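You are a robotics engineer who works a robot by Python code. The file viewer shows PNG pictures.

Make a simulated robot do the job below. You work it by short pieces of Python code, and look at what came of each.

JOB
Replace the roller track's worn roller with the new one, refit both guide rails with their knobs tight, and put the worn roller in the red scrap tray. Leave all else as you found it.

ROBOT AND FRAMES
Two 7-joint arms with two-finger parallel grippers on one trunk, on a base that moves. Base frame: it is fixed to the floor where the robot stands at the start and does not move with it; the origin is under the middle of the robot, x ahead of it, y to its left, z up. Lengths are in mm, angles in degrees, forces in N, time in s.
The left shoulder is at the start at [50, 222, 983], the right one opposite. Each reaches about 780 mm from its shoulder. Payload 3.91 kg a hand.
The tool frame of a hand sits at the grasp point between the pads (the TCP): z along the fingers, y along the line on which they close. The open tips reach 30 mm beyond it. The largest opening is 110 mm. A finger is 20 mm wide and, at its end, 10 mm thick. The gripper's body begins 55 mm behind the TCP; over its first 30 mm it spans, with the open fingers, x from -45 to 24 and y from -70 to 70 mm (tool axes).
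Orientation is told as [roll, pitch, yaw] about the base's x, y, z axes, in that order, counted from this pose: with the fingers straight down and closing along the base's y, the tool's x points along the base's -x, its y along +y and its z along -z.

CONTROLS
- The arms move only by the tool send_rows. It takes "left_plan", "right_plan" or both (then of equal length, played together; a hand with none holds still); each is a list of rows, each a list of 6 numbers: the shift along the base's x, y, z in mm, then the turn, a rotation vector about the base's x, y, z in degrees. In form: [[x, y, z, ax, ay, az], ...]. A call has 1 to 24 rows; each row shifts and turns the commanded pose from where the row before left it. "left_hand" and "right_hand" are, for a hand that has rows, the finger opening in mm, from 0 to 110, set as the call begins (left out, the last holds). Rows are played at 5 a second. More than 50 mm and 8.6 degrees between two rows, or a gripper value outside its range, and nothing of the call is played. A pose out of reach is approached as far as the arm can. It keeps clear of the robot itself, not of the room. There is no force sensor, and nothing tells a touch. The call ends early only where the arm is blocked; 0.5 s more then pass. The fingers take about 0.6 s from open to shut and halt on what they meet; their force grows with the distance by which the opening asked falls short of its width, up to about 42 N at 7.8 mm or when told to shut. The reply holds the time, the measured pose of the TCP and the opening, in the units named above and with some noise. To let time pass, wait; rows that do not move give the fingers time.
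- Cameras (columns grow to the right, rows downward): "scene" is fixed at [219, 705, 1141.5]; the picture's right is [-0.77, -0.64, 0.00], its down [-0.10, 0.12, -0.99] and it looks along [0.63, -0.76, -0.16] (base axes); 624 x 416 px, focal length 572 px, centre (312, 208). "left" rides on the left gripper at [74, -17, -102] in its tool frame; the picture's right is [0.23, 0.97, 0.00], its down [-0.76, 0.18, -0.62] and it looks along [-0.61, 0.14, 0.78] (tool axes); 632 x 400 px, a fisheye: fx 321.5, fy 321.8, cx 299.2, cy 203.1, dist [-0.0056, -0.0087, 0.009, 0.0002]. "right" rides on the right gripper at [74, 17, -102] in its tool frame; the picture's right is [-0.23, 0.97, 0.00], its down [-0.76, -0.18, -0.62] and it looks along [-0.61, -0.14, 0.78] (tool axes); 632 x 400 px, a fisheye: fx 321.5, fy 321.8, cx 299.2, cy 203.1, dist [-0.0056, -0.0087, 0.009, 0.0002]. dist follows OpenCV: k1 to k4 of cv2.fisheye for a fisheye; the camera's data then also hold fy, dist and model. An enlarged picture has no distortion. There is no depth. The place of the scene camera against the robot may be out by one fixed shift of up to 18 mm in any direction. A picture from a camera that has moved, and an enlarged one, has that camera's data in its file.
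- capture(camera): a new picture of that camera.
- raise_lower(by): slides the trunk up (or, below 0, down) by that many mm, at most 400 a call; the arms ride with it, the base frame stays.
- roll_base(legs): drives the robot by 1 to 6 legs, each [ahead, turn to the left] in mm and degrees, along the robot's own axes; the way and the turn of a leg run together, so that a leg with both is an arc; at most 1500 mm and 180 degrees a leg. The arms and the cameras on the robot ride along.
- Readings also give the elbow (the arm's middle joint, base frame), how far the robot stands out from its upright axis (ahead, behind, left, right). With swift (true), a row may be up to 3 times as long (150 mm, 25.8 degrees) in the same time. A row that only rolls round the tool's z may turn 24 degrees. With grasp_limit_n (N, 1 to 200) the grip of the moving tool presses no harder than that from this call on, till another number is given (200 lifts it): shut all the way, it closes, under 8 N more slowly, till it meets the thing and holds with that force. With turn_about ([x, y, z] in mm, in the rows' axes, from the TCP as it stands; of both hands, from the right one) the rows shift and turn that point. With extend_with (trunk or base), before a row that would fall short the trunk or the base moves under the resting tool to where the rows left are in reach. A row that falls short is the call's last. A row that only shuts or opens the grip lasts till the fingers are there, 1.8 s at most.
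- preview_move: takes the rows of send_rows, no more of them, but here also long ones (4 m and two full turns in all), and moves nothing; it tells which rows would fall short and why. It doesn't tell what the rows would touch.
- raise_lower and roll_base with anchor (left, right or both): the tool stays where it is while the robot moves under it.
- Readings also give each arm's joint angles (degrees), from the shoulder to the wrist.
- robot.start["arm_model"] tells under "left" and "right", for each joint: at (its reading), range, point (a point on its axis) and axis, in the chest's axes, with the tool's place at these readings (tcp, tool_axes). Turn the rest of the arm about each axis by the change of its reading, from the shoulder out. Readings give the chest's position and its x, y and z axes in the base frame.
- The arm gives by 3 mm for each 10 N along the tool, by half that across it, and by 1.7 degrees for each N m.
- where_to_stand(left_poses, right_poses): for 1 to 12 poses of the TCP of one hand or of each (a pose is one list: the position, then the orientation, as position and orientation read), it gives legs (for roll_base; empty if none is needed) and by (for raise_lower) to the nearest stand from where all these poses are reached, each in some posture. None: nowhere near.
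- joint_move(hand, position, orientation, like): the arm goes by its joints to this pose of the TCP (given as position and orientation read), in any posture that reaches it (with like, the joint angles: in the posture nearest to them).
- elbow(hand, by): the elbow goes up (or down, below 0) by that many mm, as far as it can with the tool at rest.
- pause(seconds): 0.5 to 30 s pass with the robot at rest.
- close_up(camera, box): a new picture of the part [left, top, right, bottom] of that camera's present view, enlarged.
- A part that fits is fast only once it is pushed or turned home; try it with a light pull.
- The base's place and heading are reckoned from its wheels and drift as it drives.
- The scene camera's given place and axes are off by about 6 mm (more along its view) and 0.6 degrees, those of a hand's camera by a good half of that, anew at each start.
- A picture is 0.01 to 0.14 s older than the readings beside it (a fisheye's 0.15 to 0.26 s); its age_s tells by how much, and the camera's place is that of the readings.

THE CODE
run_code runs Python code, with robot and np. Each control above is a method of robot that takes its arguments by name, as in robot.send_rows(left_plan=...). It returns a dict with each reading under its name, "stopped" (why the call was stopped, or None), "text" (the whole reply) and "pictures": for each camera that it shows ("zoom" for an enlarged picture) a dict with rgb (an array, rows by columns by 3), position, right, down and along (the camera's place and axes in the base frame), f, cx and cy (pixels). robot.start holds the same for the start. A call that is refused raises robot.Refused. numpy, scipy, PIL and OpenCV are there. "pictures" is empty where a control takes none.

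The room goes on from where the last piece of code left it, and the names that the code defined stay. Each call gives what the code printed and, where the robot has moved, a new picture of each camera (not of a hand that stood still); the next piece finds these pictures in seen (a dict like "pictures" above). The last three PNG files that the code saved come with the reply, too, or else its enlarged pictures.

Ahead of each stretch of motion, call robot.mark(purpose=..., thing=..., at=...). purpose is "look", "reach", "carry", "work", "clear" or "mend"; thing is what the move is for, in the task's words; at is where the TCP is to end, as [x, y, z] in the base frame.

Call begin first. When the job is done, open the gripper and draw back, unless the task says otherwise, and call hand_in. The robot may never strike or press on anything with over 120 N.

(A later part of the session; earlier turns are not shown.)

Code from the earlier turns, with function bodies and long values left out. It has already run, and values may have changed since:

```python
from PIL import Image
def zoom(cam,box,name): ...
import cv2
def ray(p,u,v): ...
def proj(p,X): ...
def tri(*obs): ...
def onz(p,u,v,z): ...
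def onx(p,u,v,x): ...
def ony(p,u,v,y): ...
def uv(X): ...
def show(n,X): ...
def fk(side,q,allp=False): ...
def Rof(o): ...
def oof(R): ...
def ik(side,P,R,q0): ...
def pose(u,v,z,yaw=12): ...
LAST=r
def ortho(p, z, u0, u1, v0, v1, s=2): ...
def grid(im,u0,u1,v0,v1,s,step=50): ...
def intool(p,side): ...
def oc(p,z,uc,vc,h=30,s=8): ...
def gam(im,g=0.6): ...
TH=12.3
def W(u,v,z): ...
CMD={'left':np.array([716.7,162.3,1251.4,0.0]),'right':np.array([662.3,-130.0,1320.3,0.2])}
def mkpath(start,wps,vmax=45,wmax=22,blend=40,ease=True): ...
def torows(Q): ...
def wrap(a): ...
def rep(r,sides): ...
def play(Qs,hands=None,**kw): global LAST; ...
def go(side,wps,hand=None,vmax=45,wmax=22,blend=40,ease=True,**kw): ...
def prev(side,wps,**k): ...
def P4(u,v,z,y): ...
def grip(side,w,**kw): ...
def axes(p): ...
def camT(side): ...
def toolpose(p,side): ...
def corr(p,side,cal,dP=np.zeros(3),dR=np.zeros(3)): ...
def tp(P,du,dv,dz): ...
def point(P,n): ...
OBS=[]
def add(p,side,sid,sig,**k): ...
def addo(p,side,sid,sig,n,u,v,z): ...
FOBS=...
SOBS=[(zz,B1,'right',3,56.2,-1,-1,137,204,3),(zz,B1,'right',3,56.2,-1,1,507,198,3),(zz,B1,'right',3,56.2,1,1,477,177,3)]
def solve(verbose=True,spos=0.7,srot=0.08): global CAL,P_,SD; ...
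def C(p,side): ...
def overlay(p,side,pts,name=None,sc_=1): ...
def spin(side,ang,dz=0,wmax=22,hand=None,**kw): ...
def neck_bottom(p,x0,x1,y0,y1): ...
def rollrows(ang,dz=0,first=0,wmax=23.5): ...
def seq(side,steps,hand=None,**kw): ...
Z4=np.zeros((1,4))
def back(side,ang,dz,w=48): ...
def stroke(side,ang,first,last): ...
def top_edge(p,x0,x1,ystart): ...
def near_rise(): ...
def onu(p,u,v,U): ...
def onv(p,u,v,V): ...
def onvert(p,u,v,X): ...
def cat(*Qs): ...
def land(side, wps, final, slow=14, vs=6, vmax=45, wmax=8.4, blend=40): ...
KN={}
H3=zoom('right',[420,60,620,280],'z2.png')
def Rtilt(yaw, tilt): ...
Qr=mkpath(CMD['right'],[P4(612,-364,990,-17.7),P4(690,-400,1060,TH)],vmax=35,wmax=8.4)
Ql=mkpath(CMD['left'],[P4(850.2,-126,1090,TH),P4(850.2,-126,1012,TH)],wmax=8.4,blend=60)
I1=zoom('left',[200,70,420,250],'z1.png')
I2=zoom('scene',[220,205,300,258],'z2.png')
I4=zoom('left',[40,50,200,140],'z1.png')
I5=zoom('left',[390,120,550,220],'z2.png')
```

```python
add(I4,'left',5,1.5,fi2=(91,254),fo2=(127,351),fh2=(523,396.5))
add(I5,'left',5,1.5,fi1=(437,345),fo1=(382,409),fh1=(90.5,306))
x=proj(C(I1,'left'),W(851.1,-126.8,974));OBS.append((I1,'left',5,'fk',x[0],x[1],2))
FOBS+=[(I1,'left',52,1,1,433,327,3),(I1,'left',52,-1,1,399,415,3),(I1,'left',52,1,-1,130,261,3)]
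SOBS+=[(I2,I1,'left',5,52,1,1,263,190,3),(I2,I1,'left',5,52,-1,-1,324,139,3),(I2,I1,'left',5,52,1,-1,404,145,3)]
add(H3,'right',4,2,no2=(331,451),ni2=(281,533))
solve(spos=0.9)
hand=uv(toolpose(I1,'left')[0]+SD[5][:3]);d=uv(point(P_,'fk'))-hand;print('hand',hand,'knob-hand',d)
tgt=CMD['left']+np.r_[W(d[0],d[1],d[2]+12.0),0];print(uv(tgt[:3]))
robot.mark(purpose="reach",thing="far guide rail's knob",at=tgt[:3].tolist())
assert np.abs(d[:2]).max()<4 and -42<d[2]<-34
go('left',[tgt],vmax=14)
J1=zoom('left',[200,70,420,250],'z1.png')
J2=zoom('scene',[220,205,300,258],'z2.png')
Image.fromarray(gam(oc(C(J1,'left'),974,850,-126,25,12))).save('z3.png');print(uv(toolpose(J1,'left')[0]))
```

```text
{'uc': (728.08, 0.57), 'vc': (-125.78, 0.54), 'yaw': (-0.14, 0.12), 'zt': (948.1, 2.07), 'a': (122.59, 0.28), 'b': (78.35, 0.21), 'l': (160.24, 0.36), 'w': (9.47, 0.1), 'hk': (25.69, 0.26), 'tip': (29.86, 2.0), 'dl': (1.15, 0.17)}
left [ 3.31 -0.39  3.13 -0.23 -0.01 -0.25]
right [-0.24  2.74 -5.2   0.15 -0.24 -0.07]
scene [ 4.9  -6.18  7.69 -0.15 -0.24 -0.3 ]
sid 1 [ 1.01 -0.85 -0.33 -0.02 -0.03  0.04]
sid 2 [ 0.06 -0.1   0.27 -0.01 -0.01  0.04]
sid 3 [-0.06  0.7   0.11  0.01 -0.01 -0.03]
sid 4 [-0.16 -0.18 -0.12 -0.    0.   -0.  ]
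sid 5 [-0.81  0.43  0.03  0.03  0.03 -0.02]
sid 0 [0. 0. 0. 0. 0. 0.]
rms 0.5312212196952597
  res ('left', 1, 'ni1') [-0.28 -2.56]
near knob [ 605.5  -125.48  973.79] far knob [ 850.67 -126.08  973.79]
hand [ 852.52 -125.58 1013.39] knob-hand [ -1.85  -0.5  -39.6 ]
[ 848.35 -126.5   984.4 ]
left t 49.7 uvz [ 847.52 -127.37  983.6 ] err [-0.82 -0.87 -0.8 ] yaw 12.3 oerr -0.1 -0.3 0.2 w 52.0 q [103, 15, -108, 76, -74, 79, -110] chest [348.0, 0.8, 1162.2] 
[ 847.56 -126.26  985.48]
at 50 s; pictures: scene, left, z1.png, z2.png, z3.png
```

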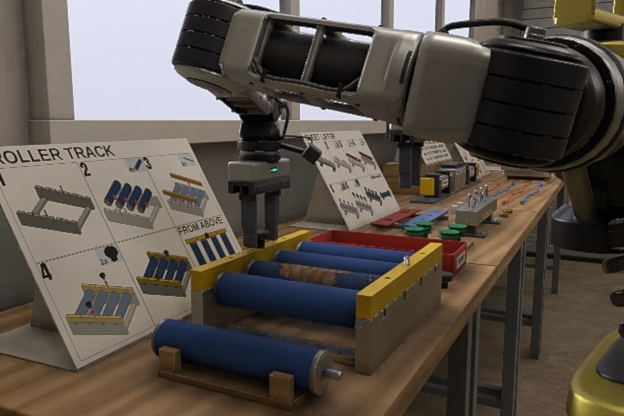

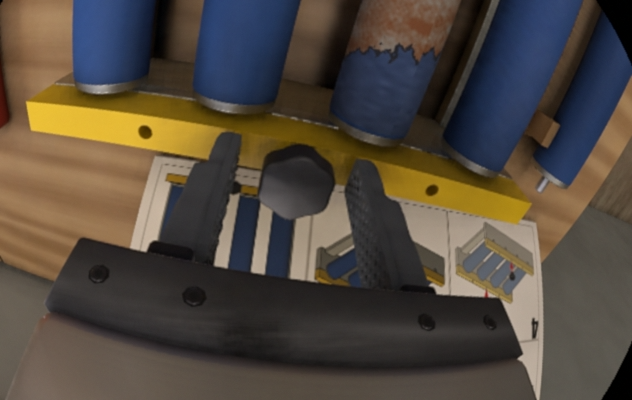

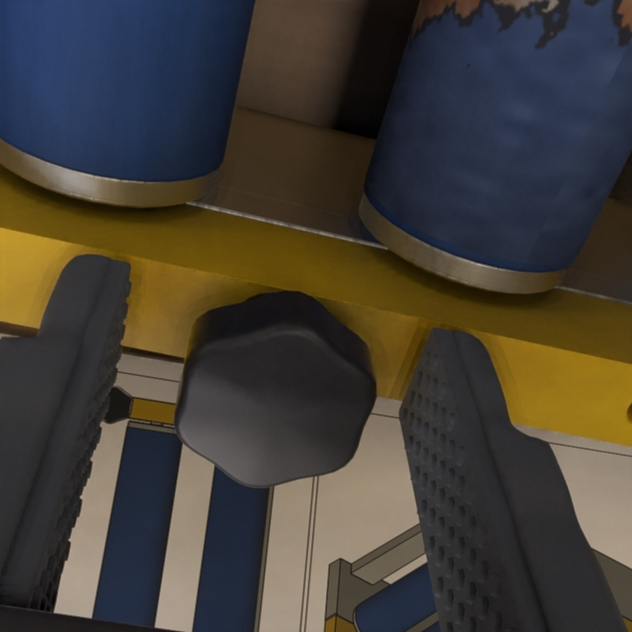

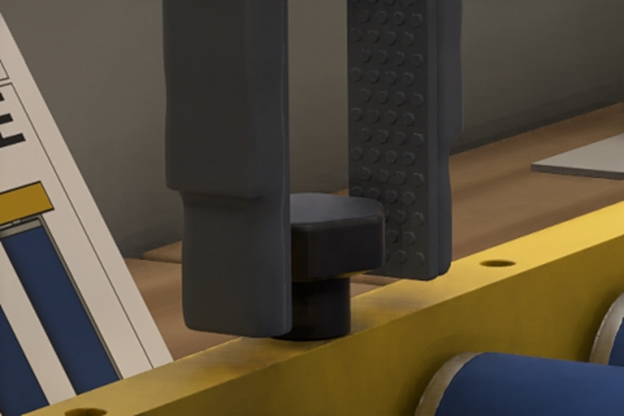

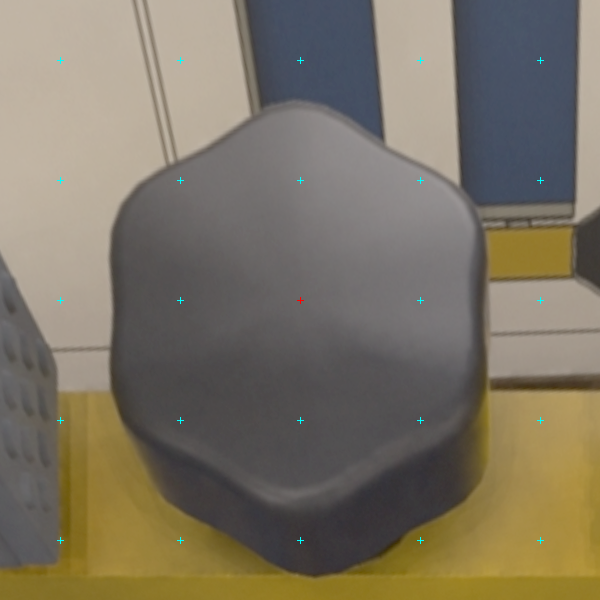

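```python
for i in range(2):
    r=robot.pause(seconds=0.5);rep(r,['left','right'])
J3=zoom('left',[200,70,420,250],'z1.png')
J4=zoom('scene',[220,205,300,258],'z2.png')
print(uv(toolpose(J3,'left')[0]))
```

```text
left t 50.2 uvz [ 847.4  -127.45  983.6 ] err [-0.94 -0.95 -0.8 ] yaw 12.3 oerr -0.1 -0.3 0.2 w 52.0 q [103, 15, -108, 76, -74, 79, -110] chest [348.0, 0.8, 1162.1] 
right t 50.2 uvz [ 690.96 -401.82 1054.9 ] err [ 0.96 -1.82 -5.1 ] yaw 12.3 oerr 0.1 0.1 -0.3 w 45.8 q [115, 56, -105, 109, -75, 91, -141] chest [348.0, 0.8, 1162.1] 
left t 50.7 uvz [ 847.4  -127.45  983.7 ] err [-0.94 -0.95 -0.7 ] yaw 12.3 oerr -0.1 -0.3 0.2 w 52.0 q [103, 15, -108, 76, -74, 79, -110] chest [348.0, 0.8, 1162.1] 
right t 50.7 uvz [ 690.96 -401.82 1054.9 ] err [ 0.96 -1.82 -5.1 ] yaw 12.3 oerr 0.1 0.1 -0.3 w 45.8 q [115, 56, -105, 109, -75, 91, -141] chest [348.0, 0.8, 1162.1] 
[ 847.43 -126.31  985.59]
at 51 s; pictures: scene, z1.png, z2.png
```

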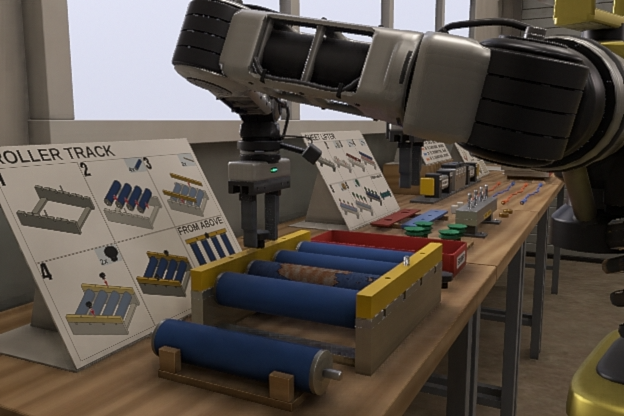

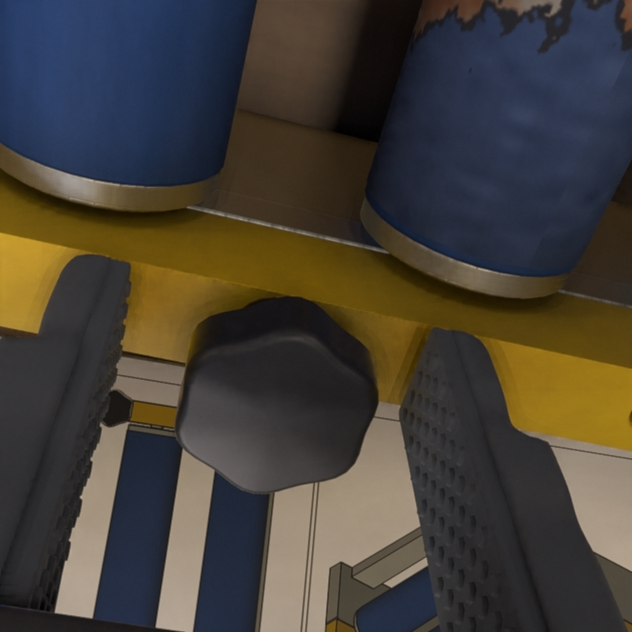

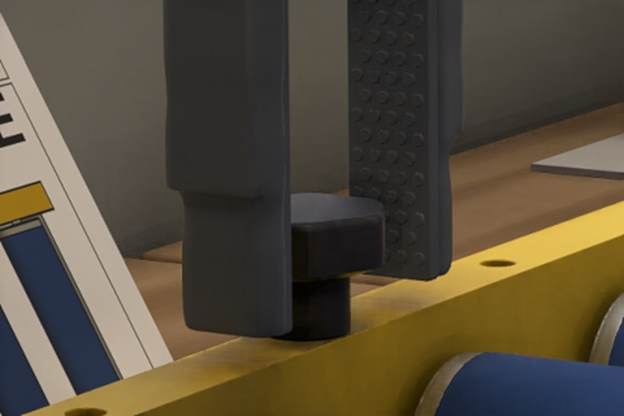

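```python
def hole_c(p,side,X,rad=8,s=10):
    # centre of a hole in the yellow rail top, near the expected place X; returns pixel in p
    q=C(p,side);c=uv(X);im=ortho(q,c[2],c[0]-rad,c[0]+rad,c[1]-rad,c[1]+rad,s).astype('f4')
    g=cv2.GaussianBlur(im[...,0]+im[...,1]-1.5*im[...,2],(0,0),1.5)
    n=g.shape[0];best=None
    gy,gx=np.gradient(g);a=np.linspace(0,2*np.pi,48,endpoint=False)
    from scipy.ndimage import map_coordinates as mc
    def score(x):
        yy=x[1]+x[2]*np.sin(a);xx=x[0]+x[2]*np.cos(a)
        v=mc(gx,[yy,xx],order=1,mode='nearest')*np.cos(a)+mc(gy,[yy,xx],order=1,mode='nearest')*np.sin(a)
        return -np.mean(np.sign(v)*np.sqrt(np.abs(v)))
    cand=[(score((x,y,r_)),x,y,r_) for x in np.arange(n/2-3.5*s,n/2+3.5*s+1,3) for y in np.arange(n/2-3.5*s,n/2+3.5*s+1,3) for r_ in(3.6*s,3.9*s,4.2*s,4.5*s)]
    from scipy.optimize import minimize
    x=minimize(score,min(cand)[1:],method='Nelder-Mead').x
    Xw=W(c[0]+rad-x[1]/s,c[1]+rad-x[0]/s,c[2])
    return proj(q,Xw),uv(Xw),x[2]/s
def zoom_at(side,X,h=35,name=None,base=None):
    b=base or robot.capture(camera=side)['pictures'][side]
    x=proj(C(b,side),X);Wd,Ht=(624,416) if side=='scene' else (632,400)
    hx=h*1.5 if side=='scene' else h
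    box=[int(np.clip(x[0]-hx,0,Wd-2*hx)),int(np.clip(x[1]-h,0,Ht-2*h))];box+=[box[0]+int(2*hx),box[1]+2*h]
    p=robot.close_up(camera=side,box=box)['pictures']['zoom']
    if name:Image.fromarray(p['rgb']).save(name)
    return p
for n in('fh1','fh2'):
    p=zoom_at('left',point(P_,n));x,Xu,r_=hole_c(p,'left',point(P_,n));print(n,x,Xu,r_,uv(point(P_,n)))
    OBS.append((p,'left',6,n,x[0],x[1],2.5))
SOBS+=[(J4,J3,'left',6,52,1,1,291,334,3),(J4,J3,'left',6,52,1,-1,429,280,3)]
Image.fromarray(gam(oc(C(J3,'left'),974,850,-126,25,12))).save('z3.png')
```

```text
fh1 [311.56 330.1 ] [850.99 -46.59 948.1 ] 3.9770756416518873 [850.86 -47.73 948.1 ]
fh2 [362.77 346.35] [ 850.77 -203.89  948.1 ] 3.9839115028599763 [ 850.48 -204.44  948.1 ]
at 51 s; pictures: z3.png
```

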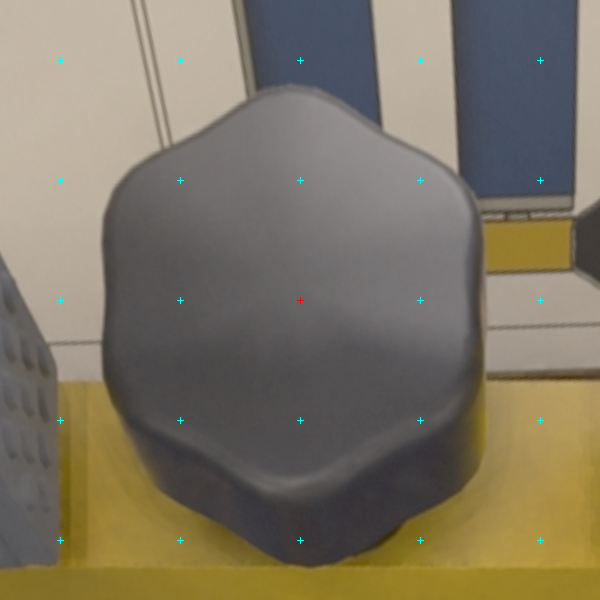

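```python
x=proj(C(J3,'left'),W(850.6,-125.4,974));OBS.append((J3,'left',6,'fk',x[0],x[1],2))
def nudge(side,du,dv,dz=0,dyaw=0,hand=None,n=1,**kw):
    d=np.r_[W(du,dv,dz),dyaw]/n
    return seq(side,[d]*n+[np.zeros(4)],hand=hand,**kw)
robot.mark(purpose="reach",thing="far guide rail's knob",at=W(851,-125.5,986).tolist())
nudge('left',2.8,0.9,1.0)
def railfix(side,which,h=35):
    # place of the rail's middle against the hand, from its two pin holes
    b=robot.capture(camera=side)['pictures'][side];out=[]
    for n in(which+'h1',which+'h2'):
        p=zoom_at(side,point(P_,n),h,base=b);out.append(hole_c(p,side,point(P_,n))[1])
    hand=uv(toolpose(b,side)[0]);mid=(out[0]+out[1])/2;sp=np.linalg.norm(out[0]-out[1])
    cam=uv(C(b,side)['position']);k=2*P_['b']/sp;mid2=cam+(mid-cam)*k
    print('mid-hand',mid-hand,'scaled',mid2-hand,'spacing',round(sp,2))
    return mid2-hand
railfix('left','f')
J5=zoom('scene',[220,205,300,258],'z2.png')
```

```text
left t 51.2 uvz [ 850.02 -126.69  986.2 ] err [-1.12 -1.09  0.8 ] yaw 12.3 oerr -0.1 -0.3 0.2 w 52.0 q [103, 16, -108, 76, -74, 80, -111] chest [348.0, 0.9, 1162.1] 
mid-hand [  1.99   0.63 -37.34] scaled [  1.87   0.6  -37.14] spacing 156.94
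at 51 s; pictures: scene, z2.png
```

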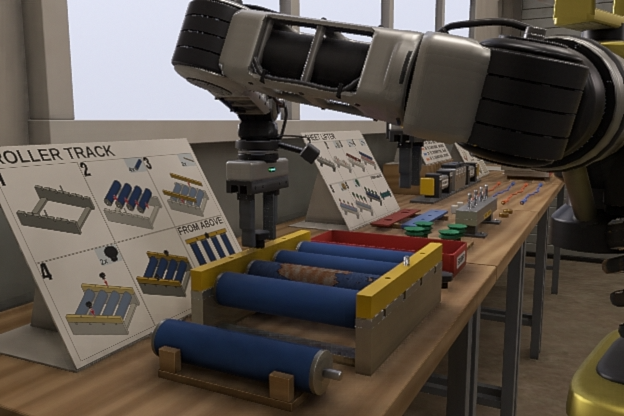

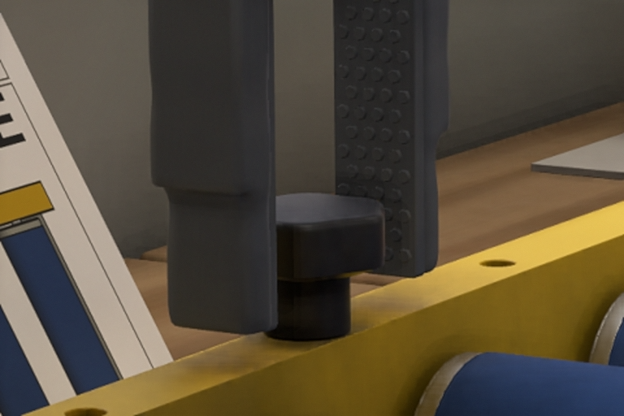

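```python
import time
railfix('left','f')
time.sleep(0.5)
railfix('left','f')
print(robot.capture(camera='left')['text'],robot.capture(camera='left')['pictures']['left']['age_s'])
```

```text
mid-hand [  1.98   0.63 -37.34] scaled [  1.87   0.6  -37.14] spacing 156.93
mid-hand [  1.98   0.63 -37.34] scaled [  1.87   0.61 -37.15] spacing 156.92
taken 0.203
at 51 s; pictures: 132_zoom.png, 134_zoom.png, 135_zoom.png
```

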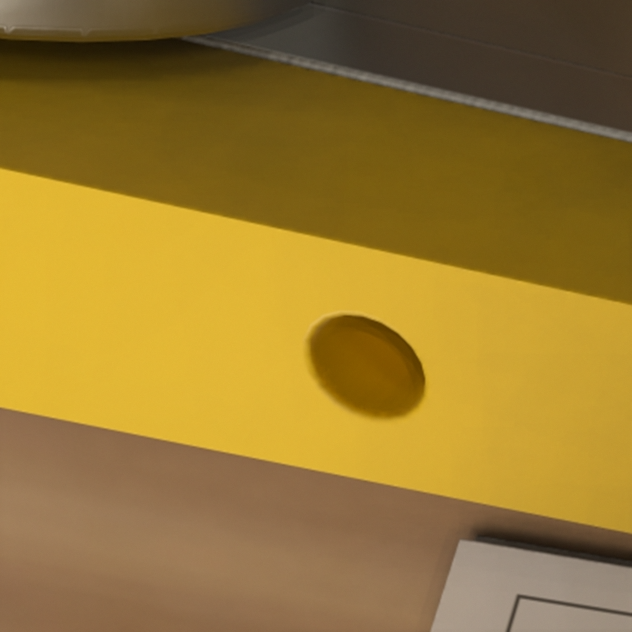

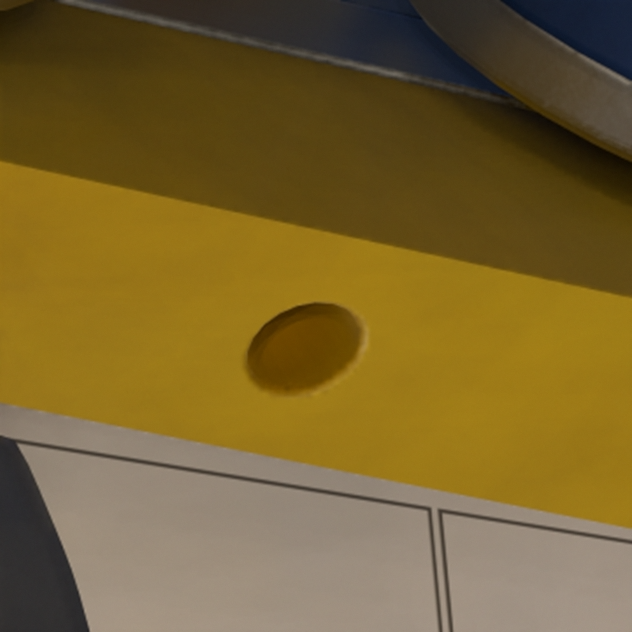

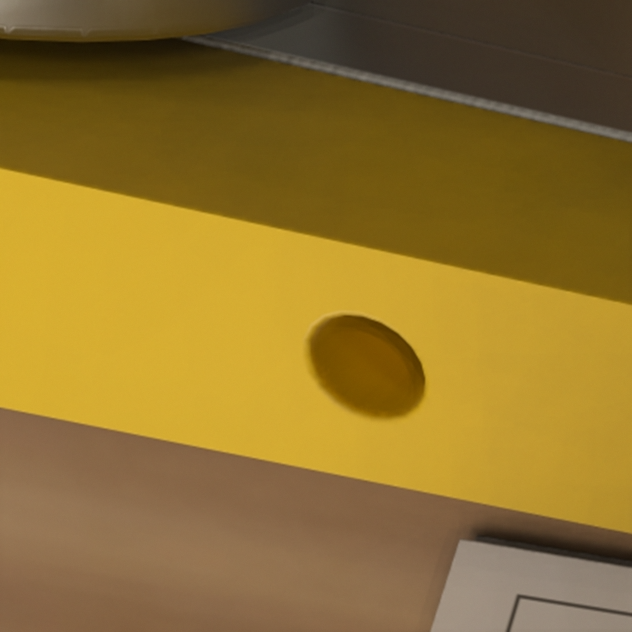

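```python
robot.pause(seconds=0.5)
d=railfix('left','f')
assert np.abs(d[:2]).max()<1.0
K0=zoom('scene',[220,205,300,258],'z1.png')
FARC=CMD['left'].copy()
robot.mark(purpose="work",thing="far guide rail's knob",at=CMD['left'][:3].tolist())
rows=np.vstack([Z4,[[0,0,0,6],[0,0,0,8],[0,0,0,12]],[[0,0,0,19]]*12,[[0,0,1.0,8]]])
r=seq('left',rows,hand=20)
print([l for l in r['text'].split('\n') if 'allow' in l])
K1=zoom('scene',[220,205,300,258],'z2.png')
K2=zoom('left',[200,70,420,250],'z3.png')
```

```text
mid-hand [  0.21  -0.4  -37.58] scaled [  0.48  -0.34 -38.06] spacing 156.16
left t 55.7 uvz [ 851.86 -124.84  987.2 ] err [0.71 0.76 0.8 ] yaw 274.3 oerr 0.0 0.1 0.1 w 32.5 q [116, 8, -130, 75, -52, 66, 144] chest [347.4, 1.5, 1163.3] 
["left joints allow a turn about the tool's z of: [320.0, -40.0]"]
at 56 s; pictures: scene, left, z1.png, z2.png, z3.png
```

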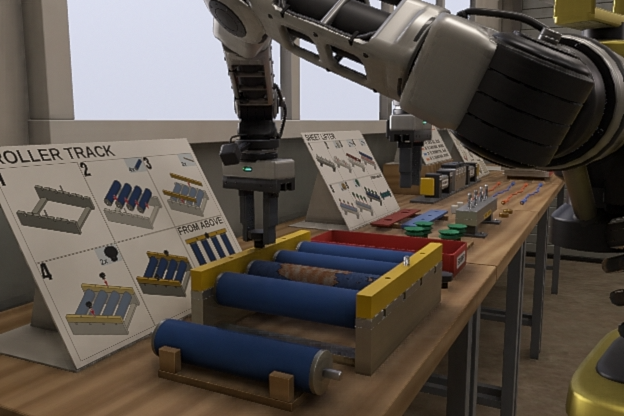

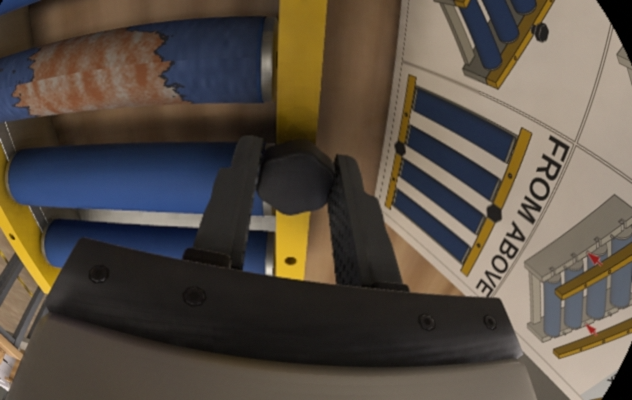

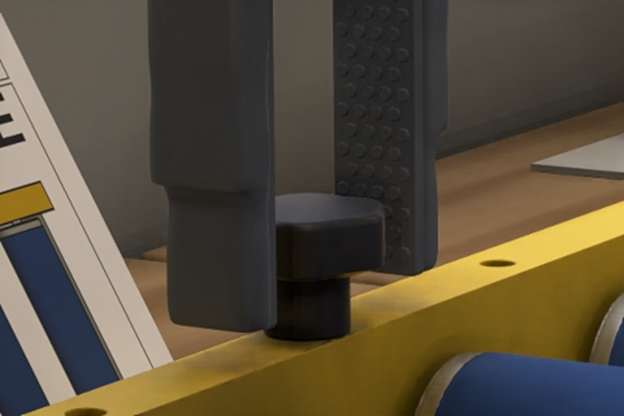

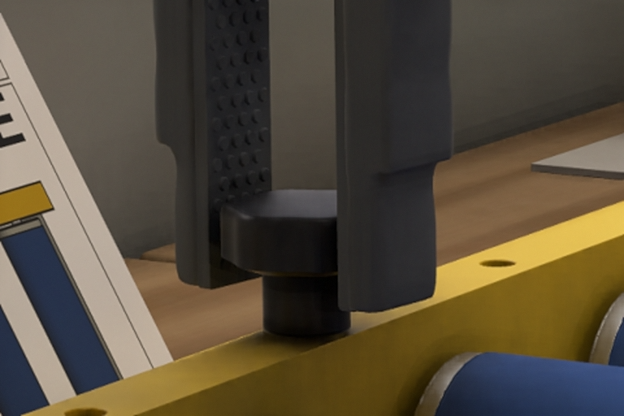

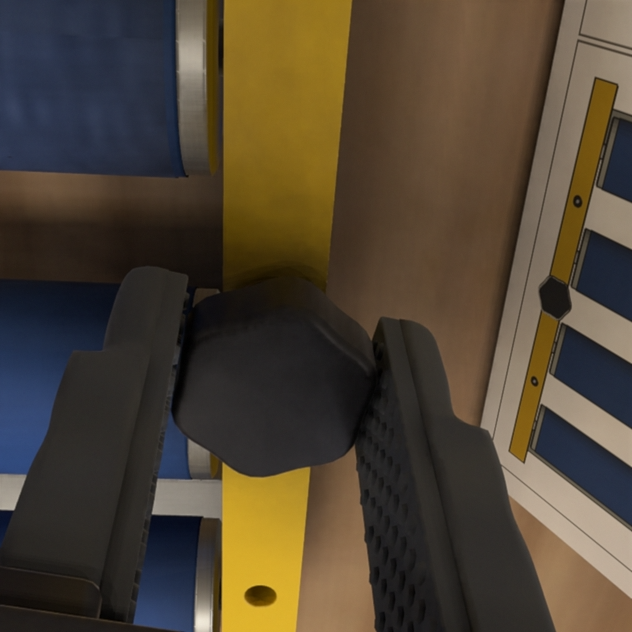

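```python
def far_top(p):
    im=cv2.GaussianBlur(p['rgb'].astype('f4'),(3,3),0)[:,290:318].mean(1)
    ch=im[:,0]-im[:,2]   # the wall is warm grey, the knob neutral
    hi=np.median(ch[90:120]);lo=np.median(ch[215:230]);th_=(hi+lo)/2
    y=120
    while y<230 and ch[y]>th_:y+=1
    return y-(th_-ch[y])/(ch[y-1]-ch[y]+1e-6)
FT0=far_top(K0);SF=(point(P_,'fk')-K0['position'])@K0['along']/K0['f']/0.975
def far_rise():
    p=zoom('scene',[220,205,300,258],'z2.png');return (FT0-far_top(p))*SF
print(FT0,SF,far_rise())
turned=262
for i in range(3):
    back('left',-300,0 if i==0 else -1.46)
    stroke('left',300,2.0,0.5);turned+=300
    h=far_rise();ex=turned/360*1.25
    print('turned',turned,'rise',round(h,2),'expected',round(ex,2))
    if abs(h-ex)>0.7:break
```

```text
192.53127 0.21189344643679042 0.8857421532884567
left t 59.6 uvz [ 850.6  -124.97  986.7 ] err [-0.54  0.63  0.3 ] yaw -25.7 oerr -0.3 -0.2 0.0 w 47.5 q [99, 17, -102, 75, -79, 83, -148] chest [348.1, 0.7, 1163.6] 
left t 63.7 uvz [ 850.11 -126.3   987.  ] err [-1.04 -0.7  -1.9 ] yaw 274.3 oerr -0.3 0.0 0.4 w 32.9 q [115, 9, -128, 75, -54, 68, 144] chest [349.0, 0.1, 1162.0] 
turned 562 rise 1.91 expected 1.95
left t 67.6 uvz [ 851.22 -125.42  986.7 ] err [ 0.08  0.19 -0.74] yaw -25.7 oerr -0.1 0.2 0.2 w 47.9 q [99, 16, -102, 75, -79, 84, -149] chest [349.0, 1.4, 1161.1] 
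left t 71.6 uvz [ 850.35 -126.15  988.8 ] err [-0.8  -0.54 -1.14] yaw 274.3 oerr -0.2 -0.1 0.2 w 33.0 q [115, 9, -128, 75, -54, 67, 144] chest [349.2, 0.5, 1161.0] 
turned 862 rise 2.92 expected 2.99
left t 75.4 uvz [ 850.69 -125.5   986.9 ] err [-0.45  0.1  -1.58] yaw -25.7 oerr -0.1 0.0 0.0 w 47.8 q [99, 16, -101, 75, -80, 84, -149] chest [348.9, 0.9, 1161.4] 
left t 79.4 uvz [ 850.9  -125.96  990.2 ] err [-0.25 -0.36 -0.78] yaw 274.3 oerr 0.1 0.0 0.1 w 32.5 q [115, 9, -128, 75, -55, 68, 145] chest [349.1, 1.2, 1161.7] 
turned 1162 rise 6.15 expected 4.03
at 79 s; pictures: scene, left, z2.png
```

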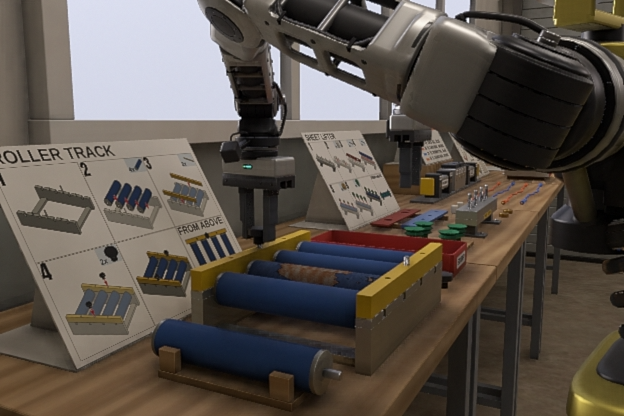

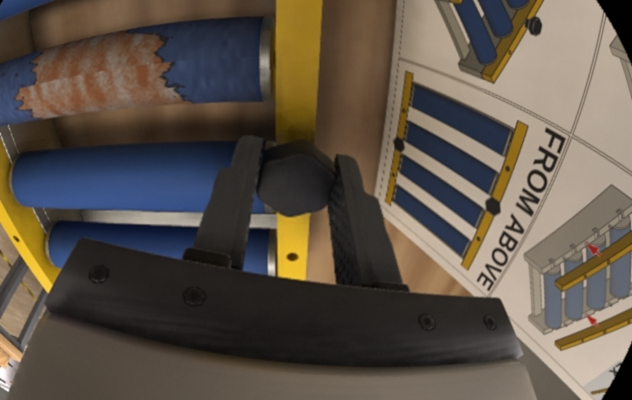

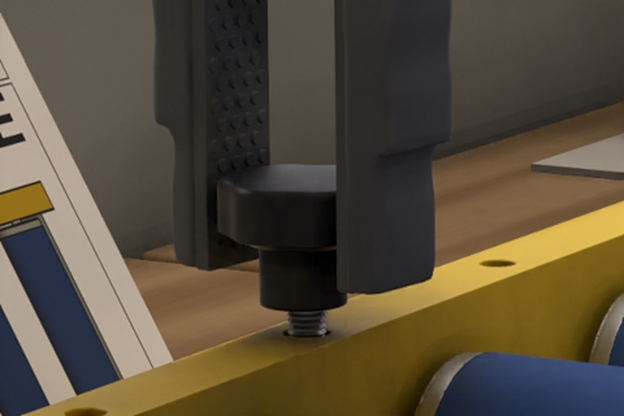

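```python
L_off=zoom('left',[200,70,420,250],'z3.png')
FAR_OFF=CMD['left'].copy()
KN['left']=P4(887,122,886.8,TH)
c=CMD['left']
Q0=np.array([c,c+[0,0,5,0],c+[0,0,14,0]])
Q1=mkpath(Q0[-1],[c+[0,0,40,0],P4(885,122,1010,TH),KN['left']+[0,0,14,0]],vmax=45,wmax=21,blend=30)
Q2=np.linspace(KN['left']+[0,0,14,0],KN['left'],4)
Q=cat(Q0,Q1,Q2);print(len(Q)-1);print(np.c_[np.array([uv(q[:3]) for q in Q]),Q[:,3]].round(0).tolist())
print(robot.preview_move(left_plan=torows(Q)[:24])['text'])
```

```text
22
[[851.0, -126.0, 991.0, 274.0], [851.0, -126.0, 996.0, 274.0], [851.0, -126.0, 1005.0, 274.0], [852.0, -123.0, 1024.0, 271.0], [854.0, -104.0, 1029.0, 251.0], [857.0, -85.0, 1028.0, 232.0], [859.0, -66.0, 1026.0, 212.0], [862.0, -48.0, 1024.0, 192.0], [864.0, -29.0, 1023.0, 172.0], [867.0, -10.0, 1021.0, 152.0], [870.0, 9.0, 1020.0, 132.0], [872.0, 28.0, 1018.0, 112.0], [875.0, 47.0, 1016.0, 92.0], [877.0, 65.0, 1015.0, 72.0], [880.0, 84.0, 1013.0, 52.0], [882.0, 103.0, 1010.0, 32.0], [885.0, 121.0, 990.0, 13.0], [886.0, 122.0, 948.0, 12.0], [887.0, 122.0, 916.0, 12.0], [887.0, 122.0, 901.0, 12.0], [887.0, 122.0, 896.0, 12.0], [887.0, 122.0, 891.0, 12.0], [887.0, 122.0, 887.0, 12.0]]
every row is in reach
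at 79 s; pictures: scene, z3.png
```

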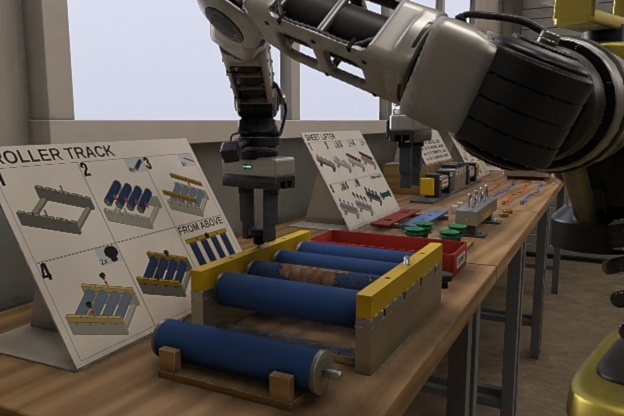

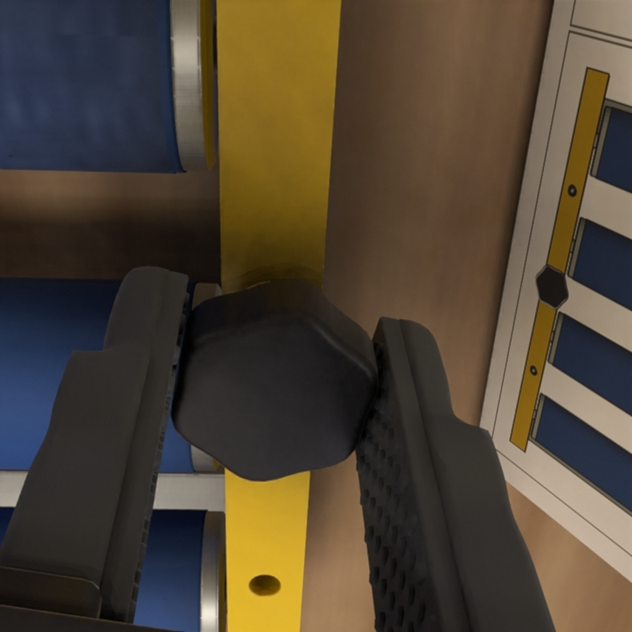

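```python
robot.mark(purpose="carry",thing="far guide rail's knob",at=KN['left'][:3].tolist())
Q1=mkpath(Q0[-1],[c+[0,0,40,0],P4(886,122,1012,TH),P4(887,122,935,TH)],vmax=40,wmax=21,blend=30)
Q=cat(Q0,Q1);Q=np.vstack([Q,Q[-1]])
play({'left':Q},swift=True)
M1=zoom('left',[180,20,430,250],'z1.png')
M2=zoom('scene',[130,260,250,380],'z2.png')
Image.fromarray(gam(oc(C(M1,'left'),851,887,122,50,6),.8)).save('z3.png');print(uv(toolpose(M1,'left')[0]))
```

```text
left t 83.5 uvz [886.59 120.8  935.2 ] err [-0.41 -1.2   0.2 ] yaw 12.3 oerr 0.3 -0.1 0.3 w 32.5 q [100, 52, -112, 87, -83, 76, -134] chest [348.3, -0.5, 1161.8] 
[886.25 121.58 935.25]
at 84 s; pictures: scene, left, z1.png, z2.png, z3.png
```

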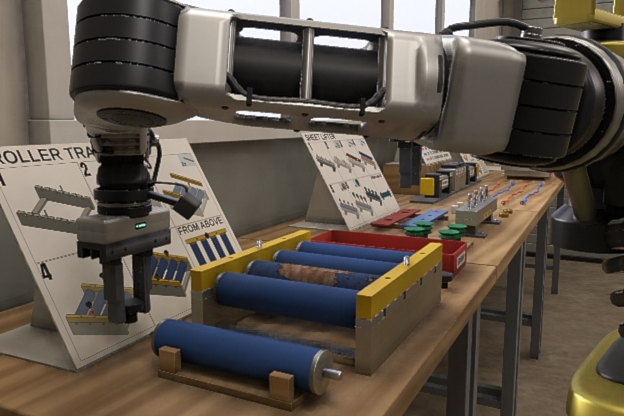

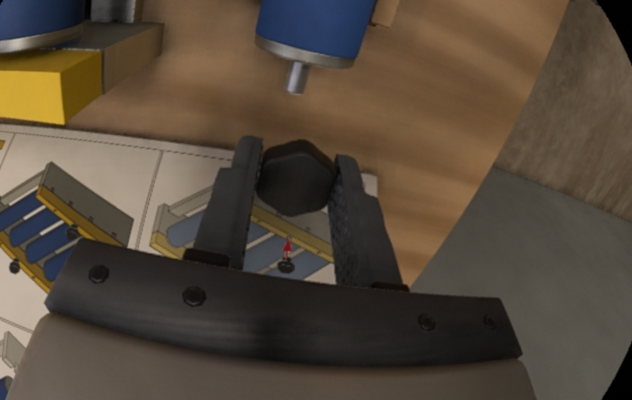

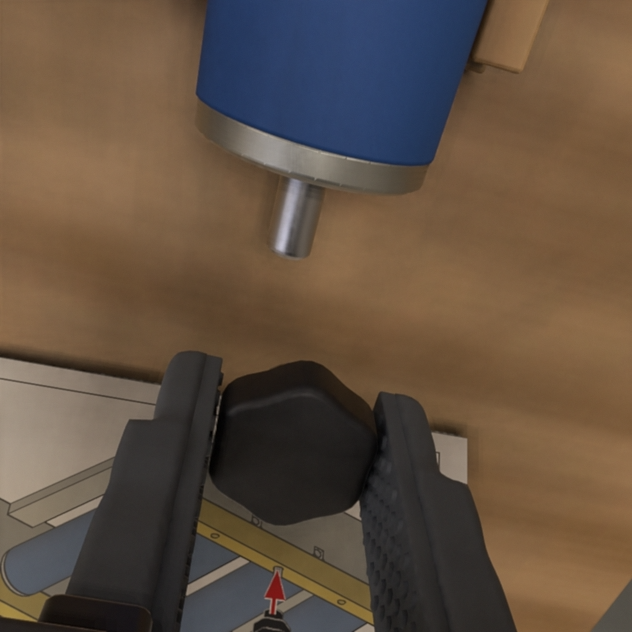

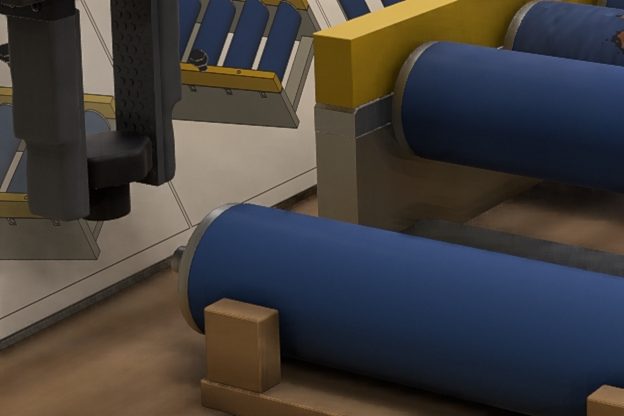

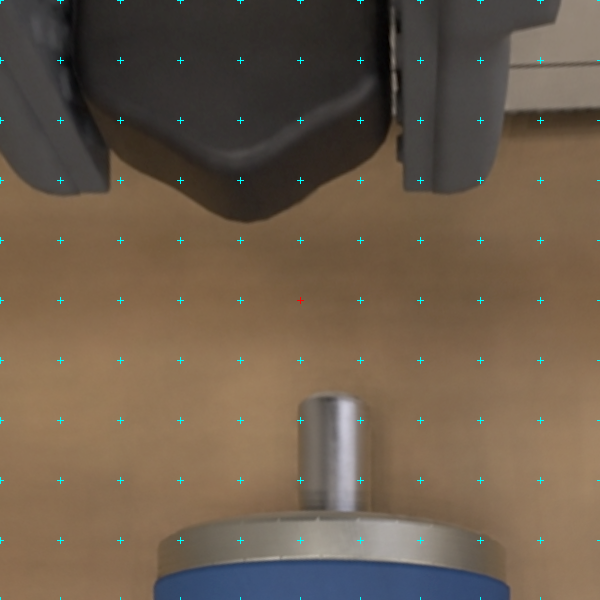

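```python
KN['left']=P4(888,122,886.8,TH)
play({'left':land('left',[],KN['left'],slow=10,vs=4,vmax=22)})
robot.pause(seconds=0.5)
N0=zoom('left',[200,70,420,250],'z1.png')
robot.mark(purpose="clear",thing="far guide rail's knob",at=KN['left'][:3].tolist())
seq('left',[np.zeros(4)]*2,hand=46)
N1=zoom('left',[200,70,420,250],'z2.png')
N2=zoom('scene',[100,310,190,370],'z3.png')
```

```text
left t 85.2 uvz [886.47 120.73 886.4 ] err [-1.53 -1.27 -0.4 ] yaw 12.3 oerr 0.3 -0.1 0.4 w 32.5 q [94, 50, -113, 85, -86, 71, -134] chest [348.2, -0.5, 1161.9] 
left t 86.2 uvz [886.39 120.85 886.4 ] err [-1.61 -1.15 -0.4 ] yaw 12.3 oerr 0.3 0.0 0.0 w 46.7 q [94, 50, -113, 85, -86, 71, -134] chest [348.3, -0.5, 1161.8]
at 86 s; pictures: scene, left, z1.png, z2.png, z3.png
```

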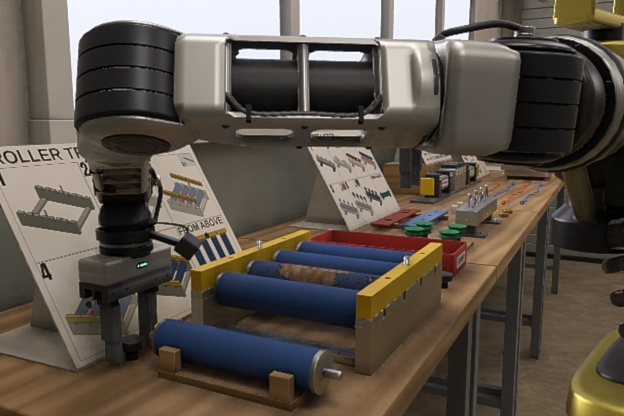

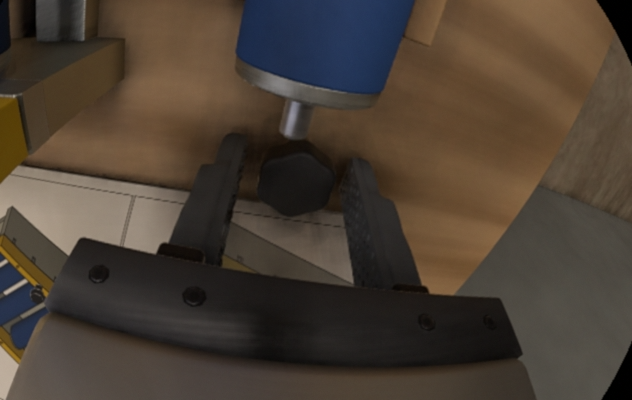

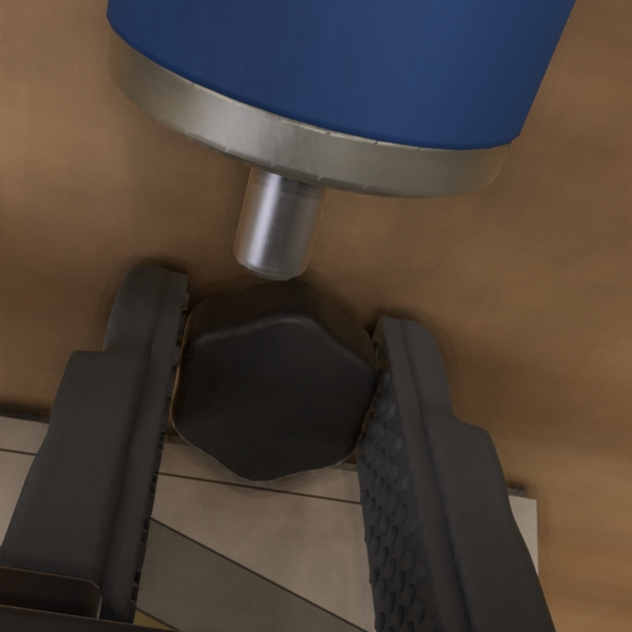

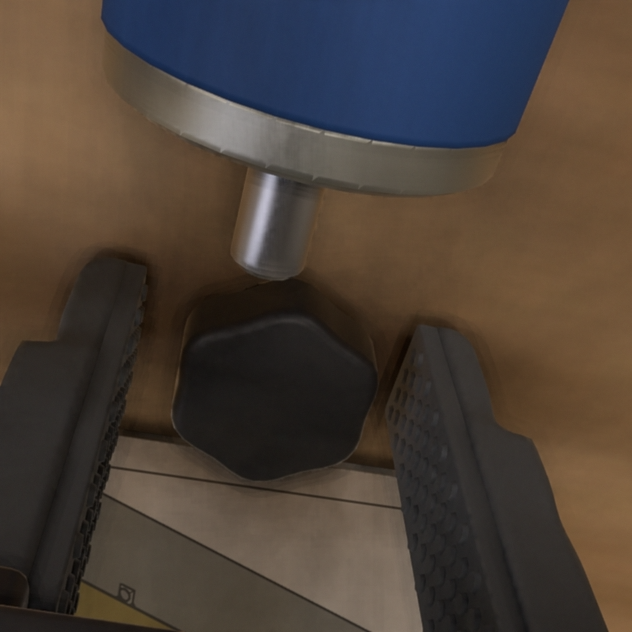

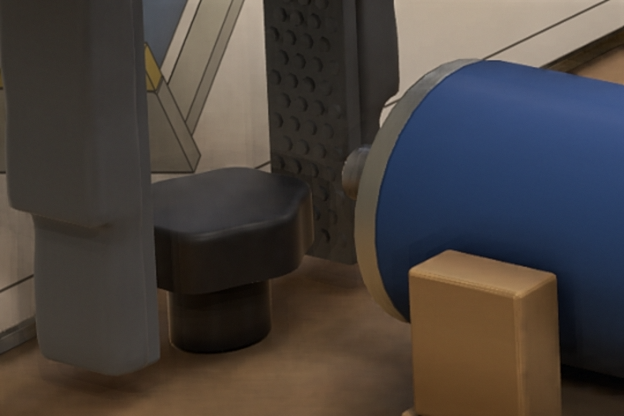

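```python
print(uv(FARC[:3]))
tgt=P4(850.9,-125.8,956,TH+90)
robot.mark(purpose="reach",thing="far guide rail",at=tgt[:3].tolist())
c=CMD['left']
Q=land('left',[P4(886,122,1010,TH),P4(850.9,-125.8,1015,TH+90)],tgt,slow=16,vs=8,blend=35)
Q=np.vstack([Q,Q[-1]]);print(len(Q)-1)
play({'left':Q})
robot.pause(seconds=0.5)
O1=zoom('left',[170,20,430,280],'z1.png')
O2=zoom('scene',[215,205,305,265],'z2.png')
Image.fromarray(gam(oc(C(O1,'left'),948.1,850,-126,30,10),.8)).save('z3.png');print(uv(toolpose(O1,'left')[0]))
```

```text
[ 851.15 -125.6   985.4 ]
18
left t 90.0 uvz [ 849.23 -126.11  955.1 ] err [-1.67 -0.31 -0.9 ] yaw 102.3 oerr 0.0 -0.2 0.0 w 46.7 q [103, 14, -113, 75, -73, 75, -21] chest [349.7, 1.4, 1161.9] 
[ 850.31 -124.55  956.05]
at 91 s; pictures: scene, left, z1.png, z2.png, z3.png
```

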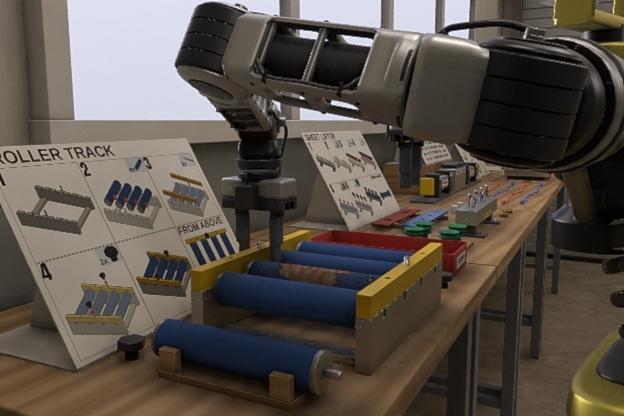

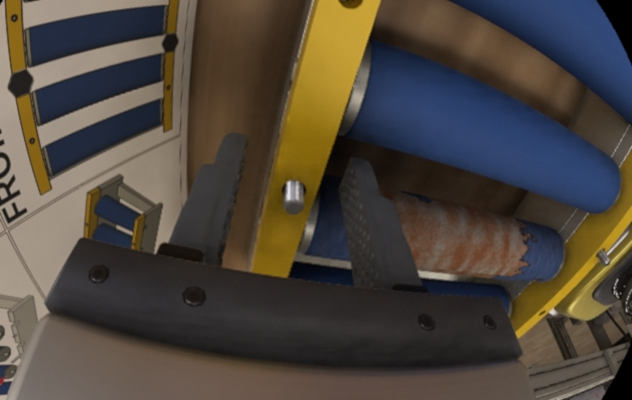

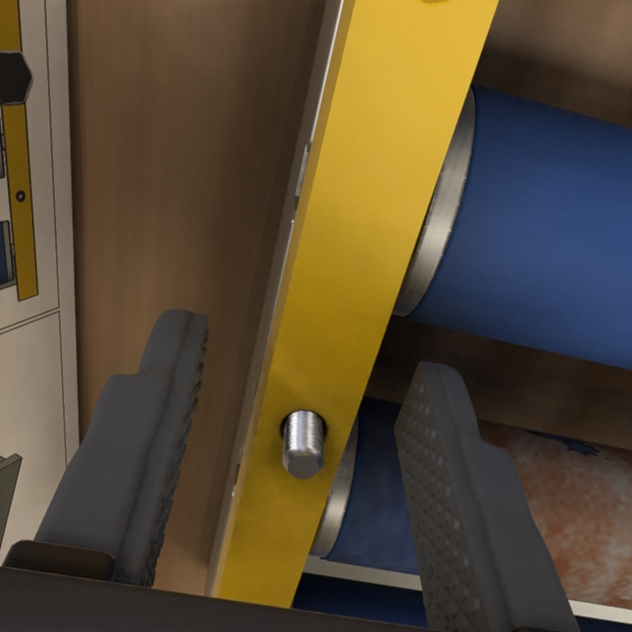

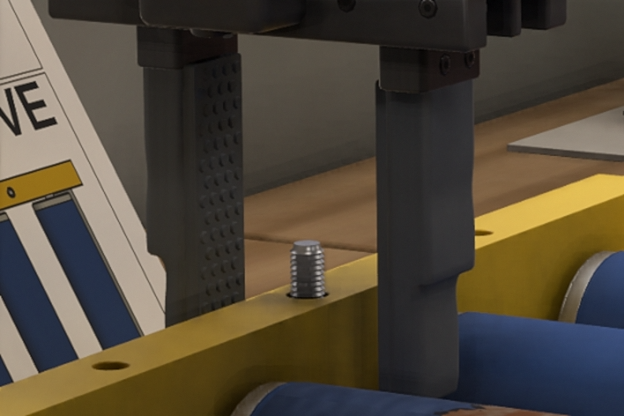

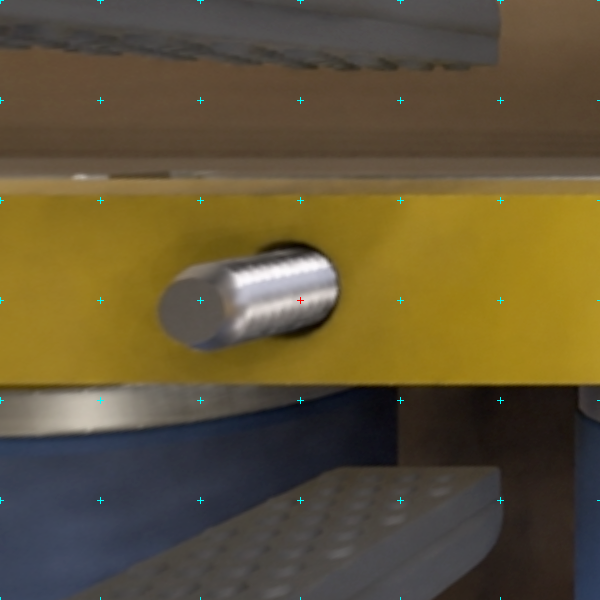

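```python
robot.mark(purpose="carry",thing="far guide rail",at=(CMD['left'][:3]+[0,0,55]).tolist())
seq('left',[np.r_[W(0.7,-0.3,0),0],np.zeros(4),np.zeros(4),np.zeros(4)],hand=8)
REF={}
def snapref(key,which):
    X=tp(P_,(1 if which=='f' else -1)*P_['a'],0,0)
    d=dict(cmd=CMD['left'].copy(),pos=np.array(LAST['left_position']),ori=LAST['left_orientation'])
    d['full']=robot.capture(camera='left')['pictures']['left']
    d['mid']=robot.close_up(camera='left',box=[230,130,370,270])['pictures']['zoom']
    d['up']=robot.close_up(camera='left',box=[250,0,420,120])['pictures']['zoom']
    d['wide']=robot.close_up(camera='left',box=[200,0,460,280])['pictures']['zoom']
    d['sc']=robot.close_up(camera='scene',box=[180,205,320,298] if which=='f' else [345,225,465,305])['pictures']['zoom']
    REF[key]=d;return d
d=snapref('far_seat','f')
Image.fromarray(d['mid']['rgb']).save('z1.png')
seq('left',[[0,0,z,0] for z in(3,6,9,12,12,9,4,0)])
robot.pause(seconds=0.5)
d=snapref('far_up','f')
Image.fromarray(d['wide']['rgb']).save('z2.png');Image.fromarray(d['sc']['rgb']).save('z3.png')
```

```text
left t 91.7 uvz [ 849.39 -125.83  955.  ] err [-2.21  0.27 -1.  ] yaw 102.3 oerr 0.0 -0.2 0.0 w 18.8 q [103, 14, -113, 75, -73, 75, -22] chest [349.6, 1.4, 1161.9] 
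left t 94.3 uvz [ 851.29 -124.61 1010.3 ] err [-0.31  1.49 -0.7 ] yaw 102.3 oerr 0.0 -0.2 0.0 w 18.8 q [107, 15, -110, 75, -70, 80, -22] chest [349.8, 1.4, 1161.9]
at 95 s; pictures: scene, left, z1.png, z2.png, z3.png
```

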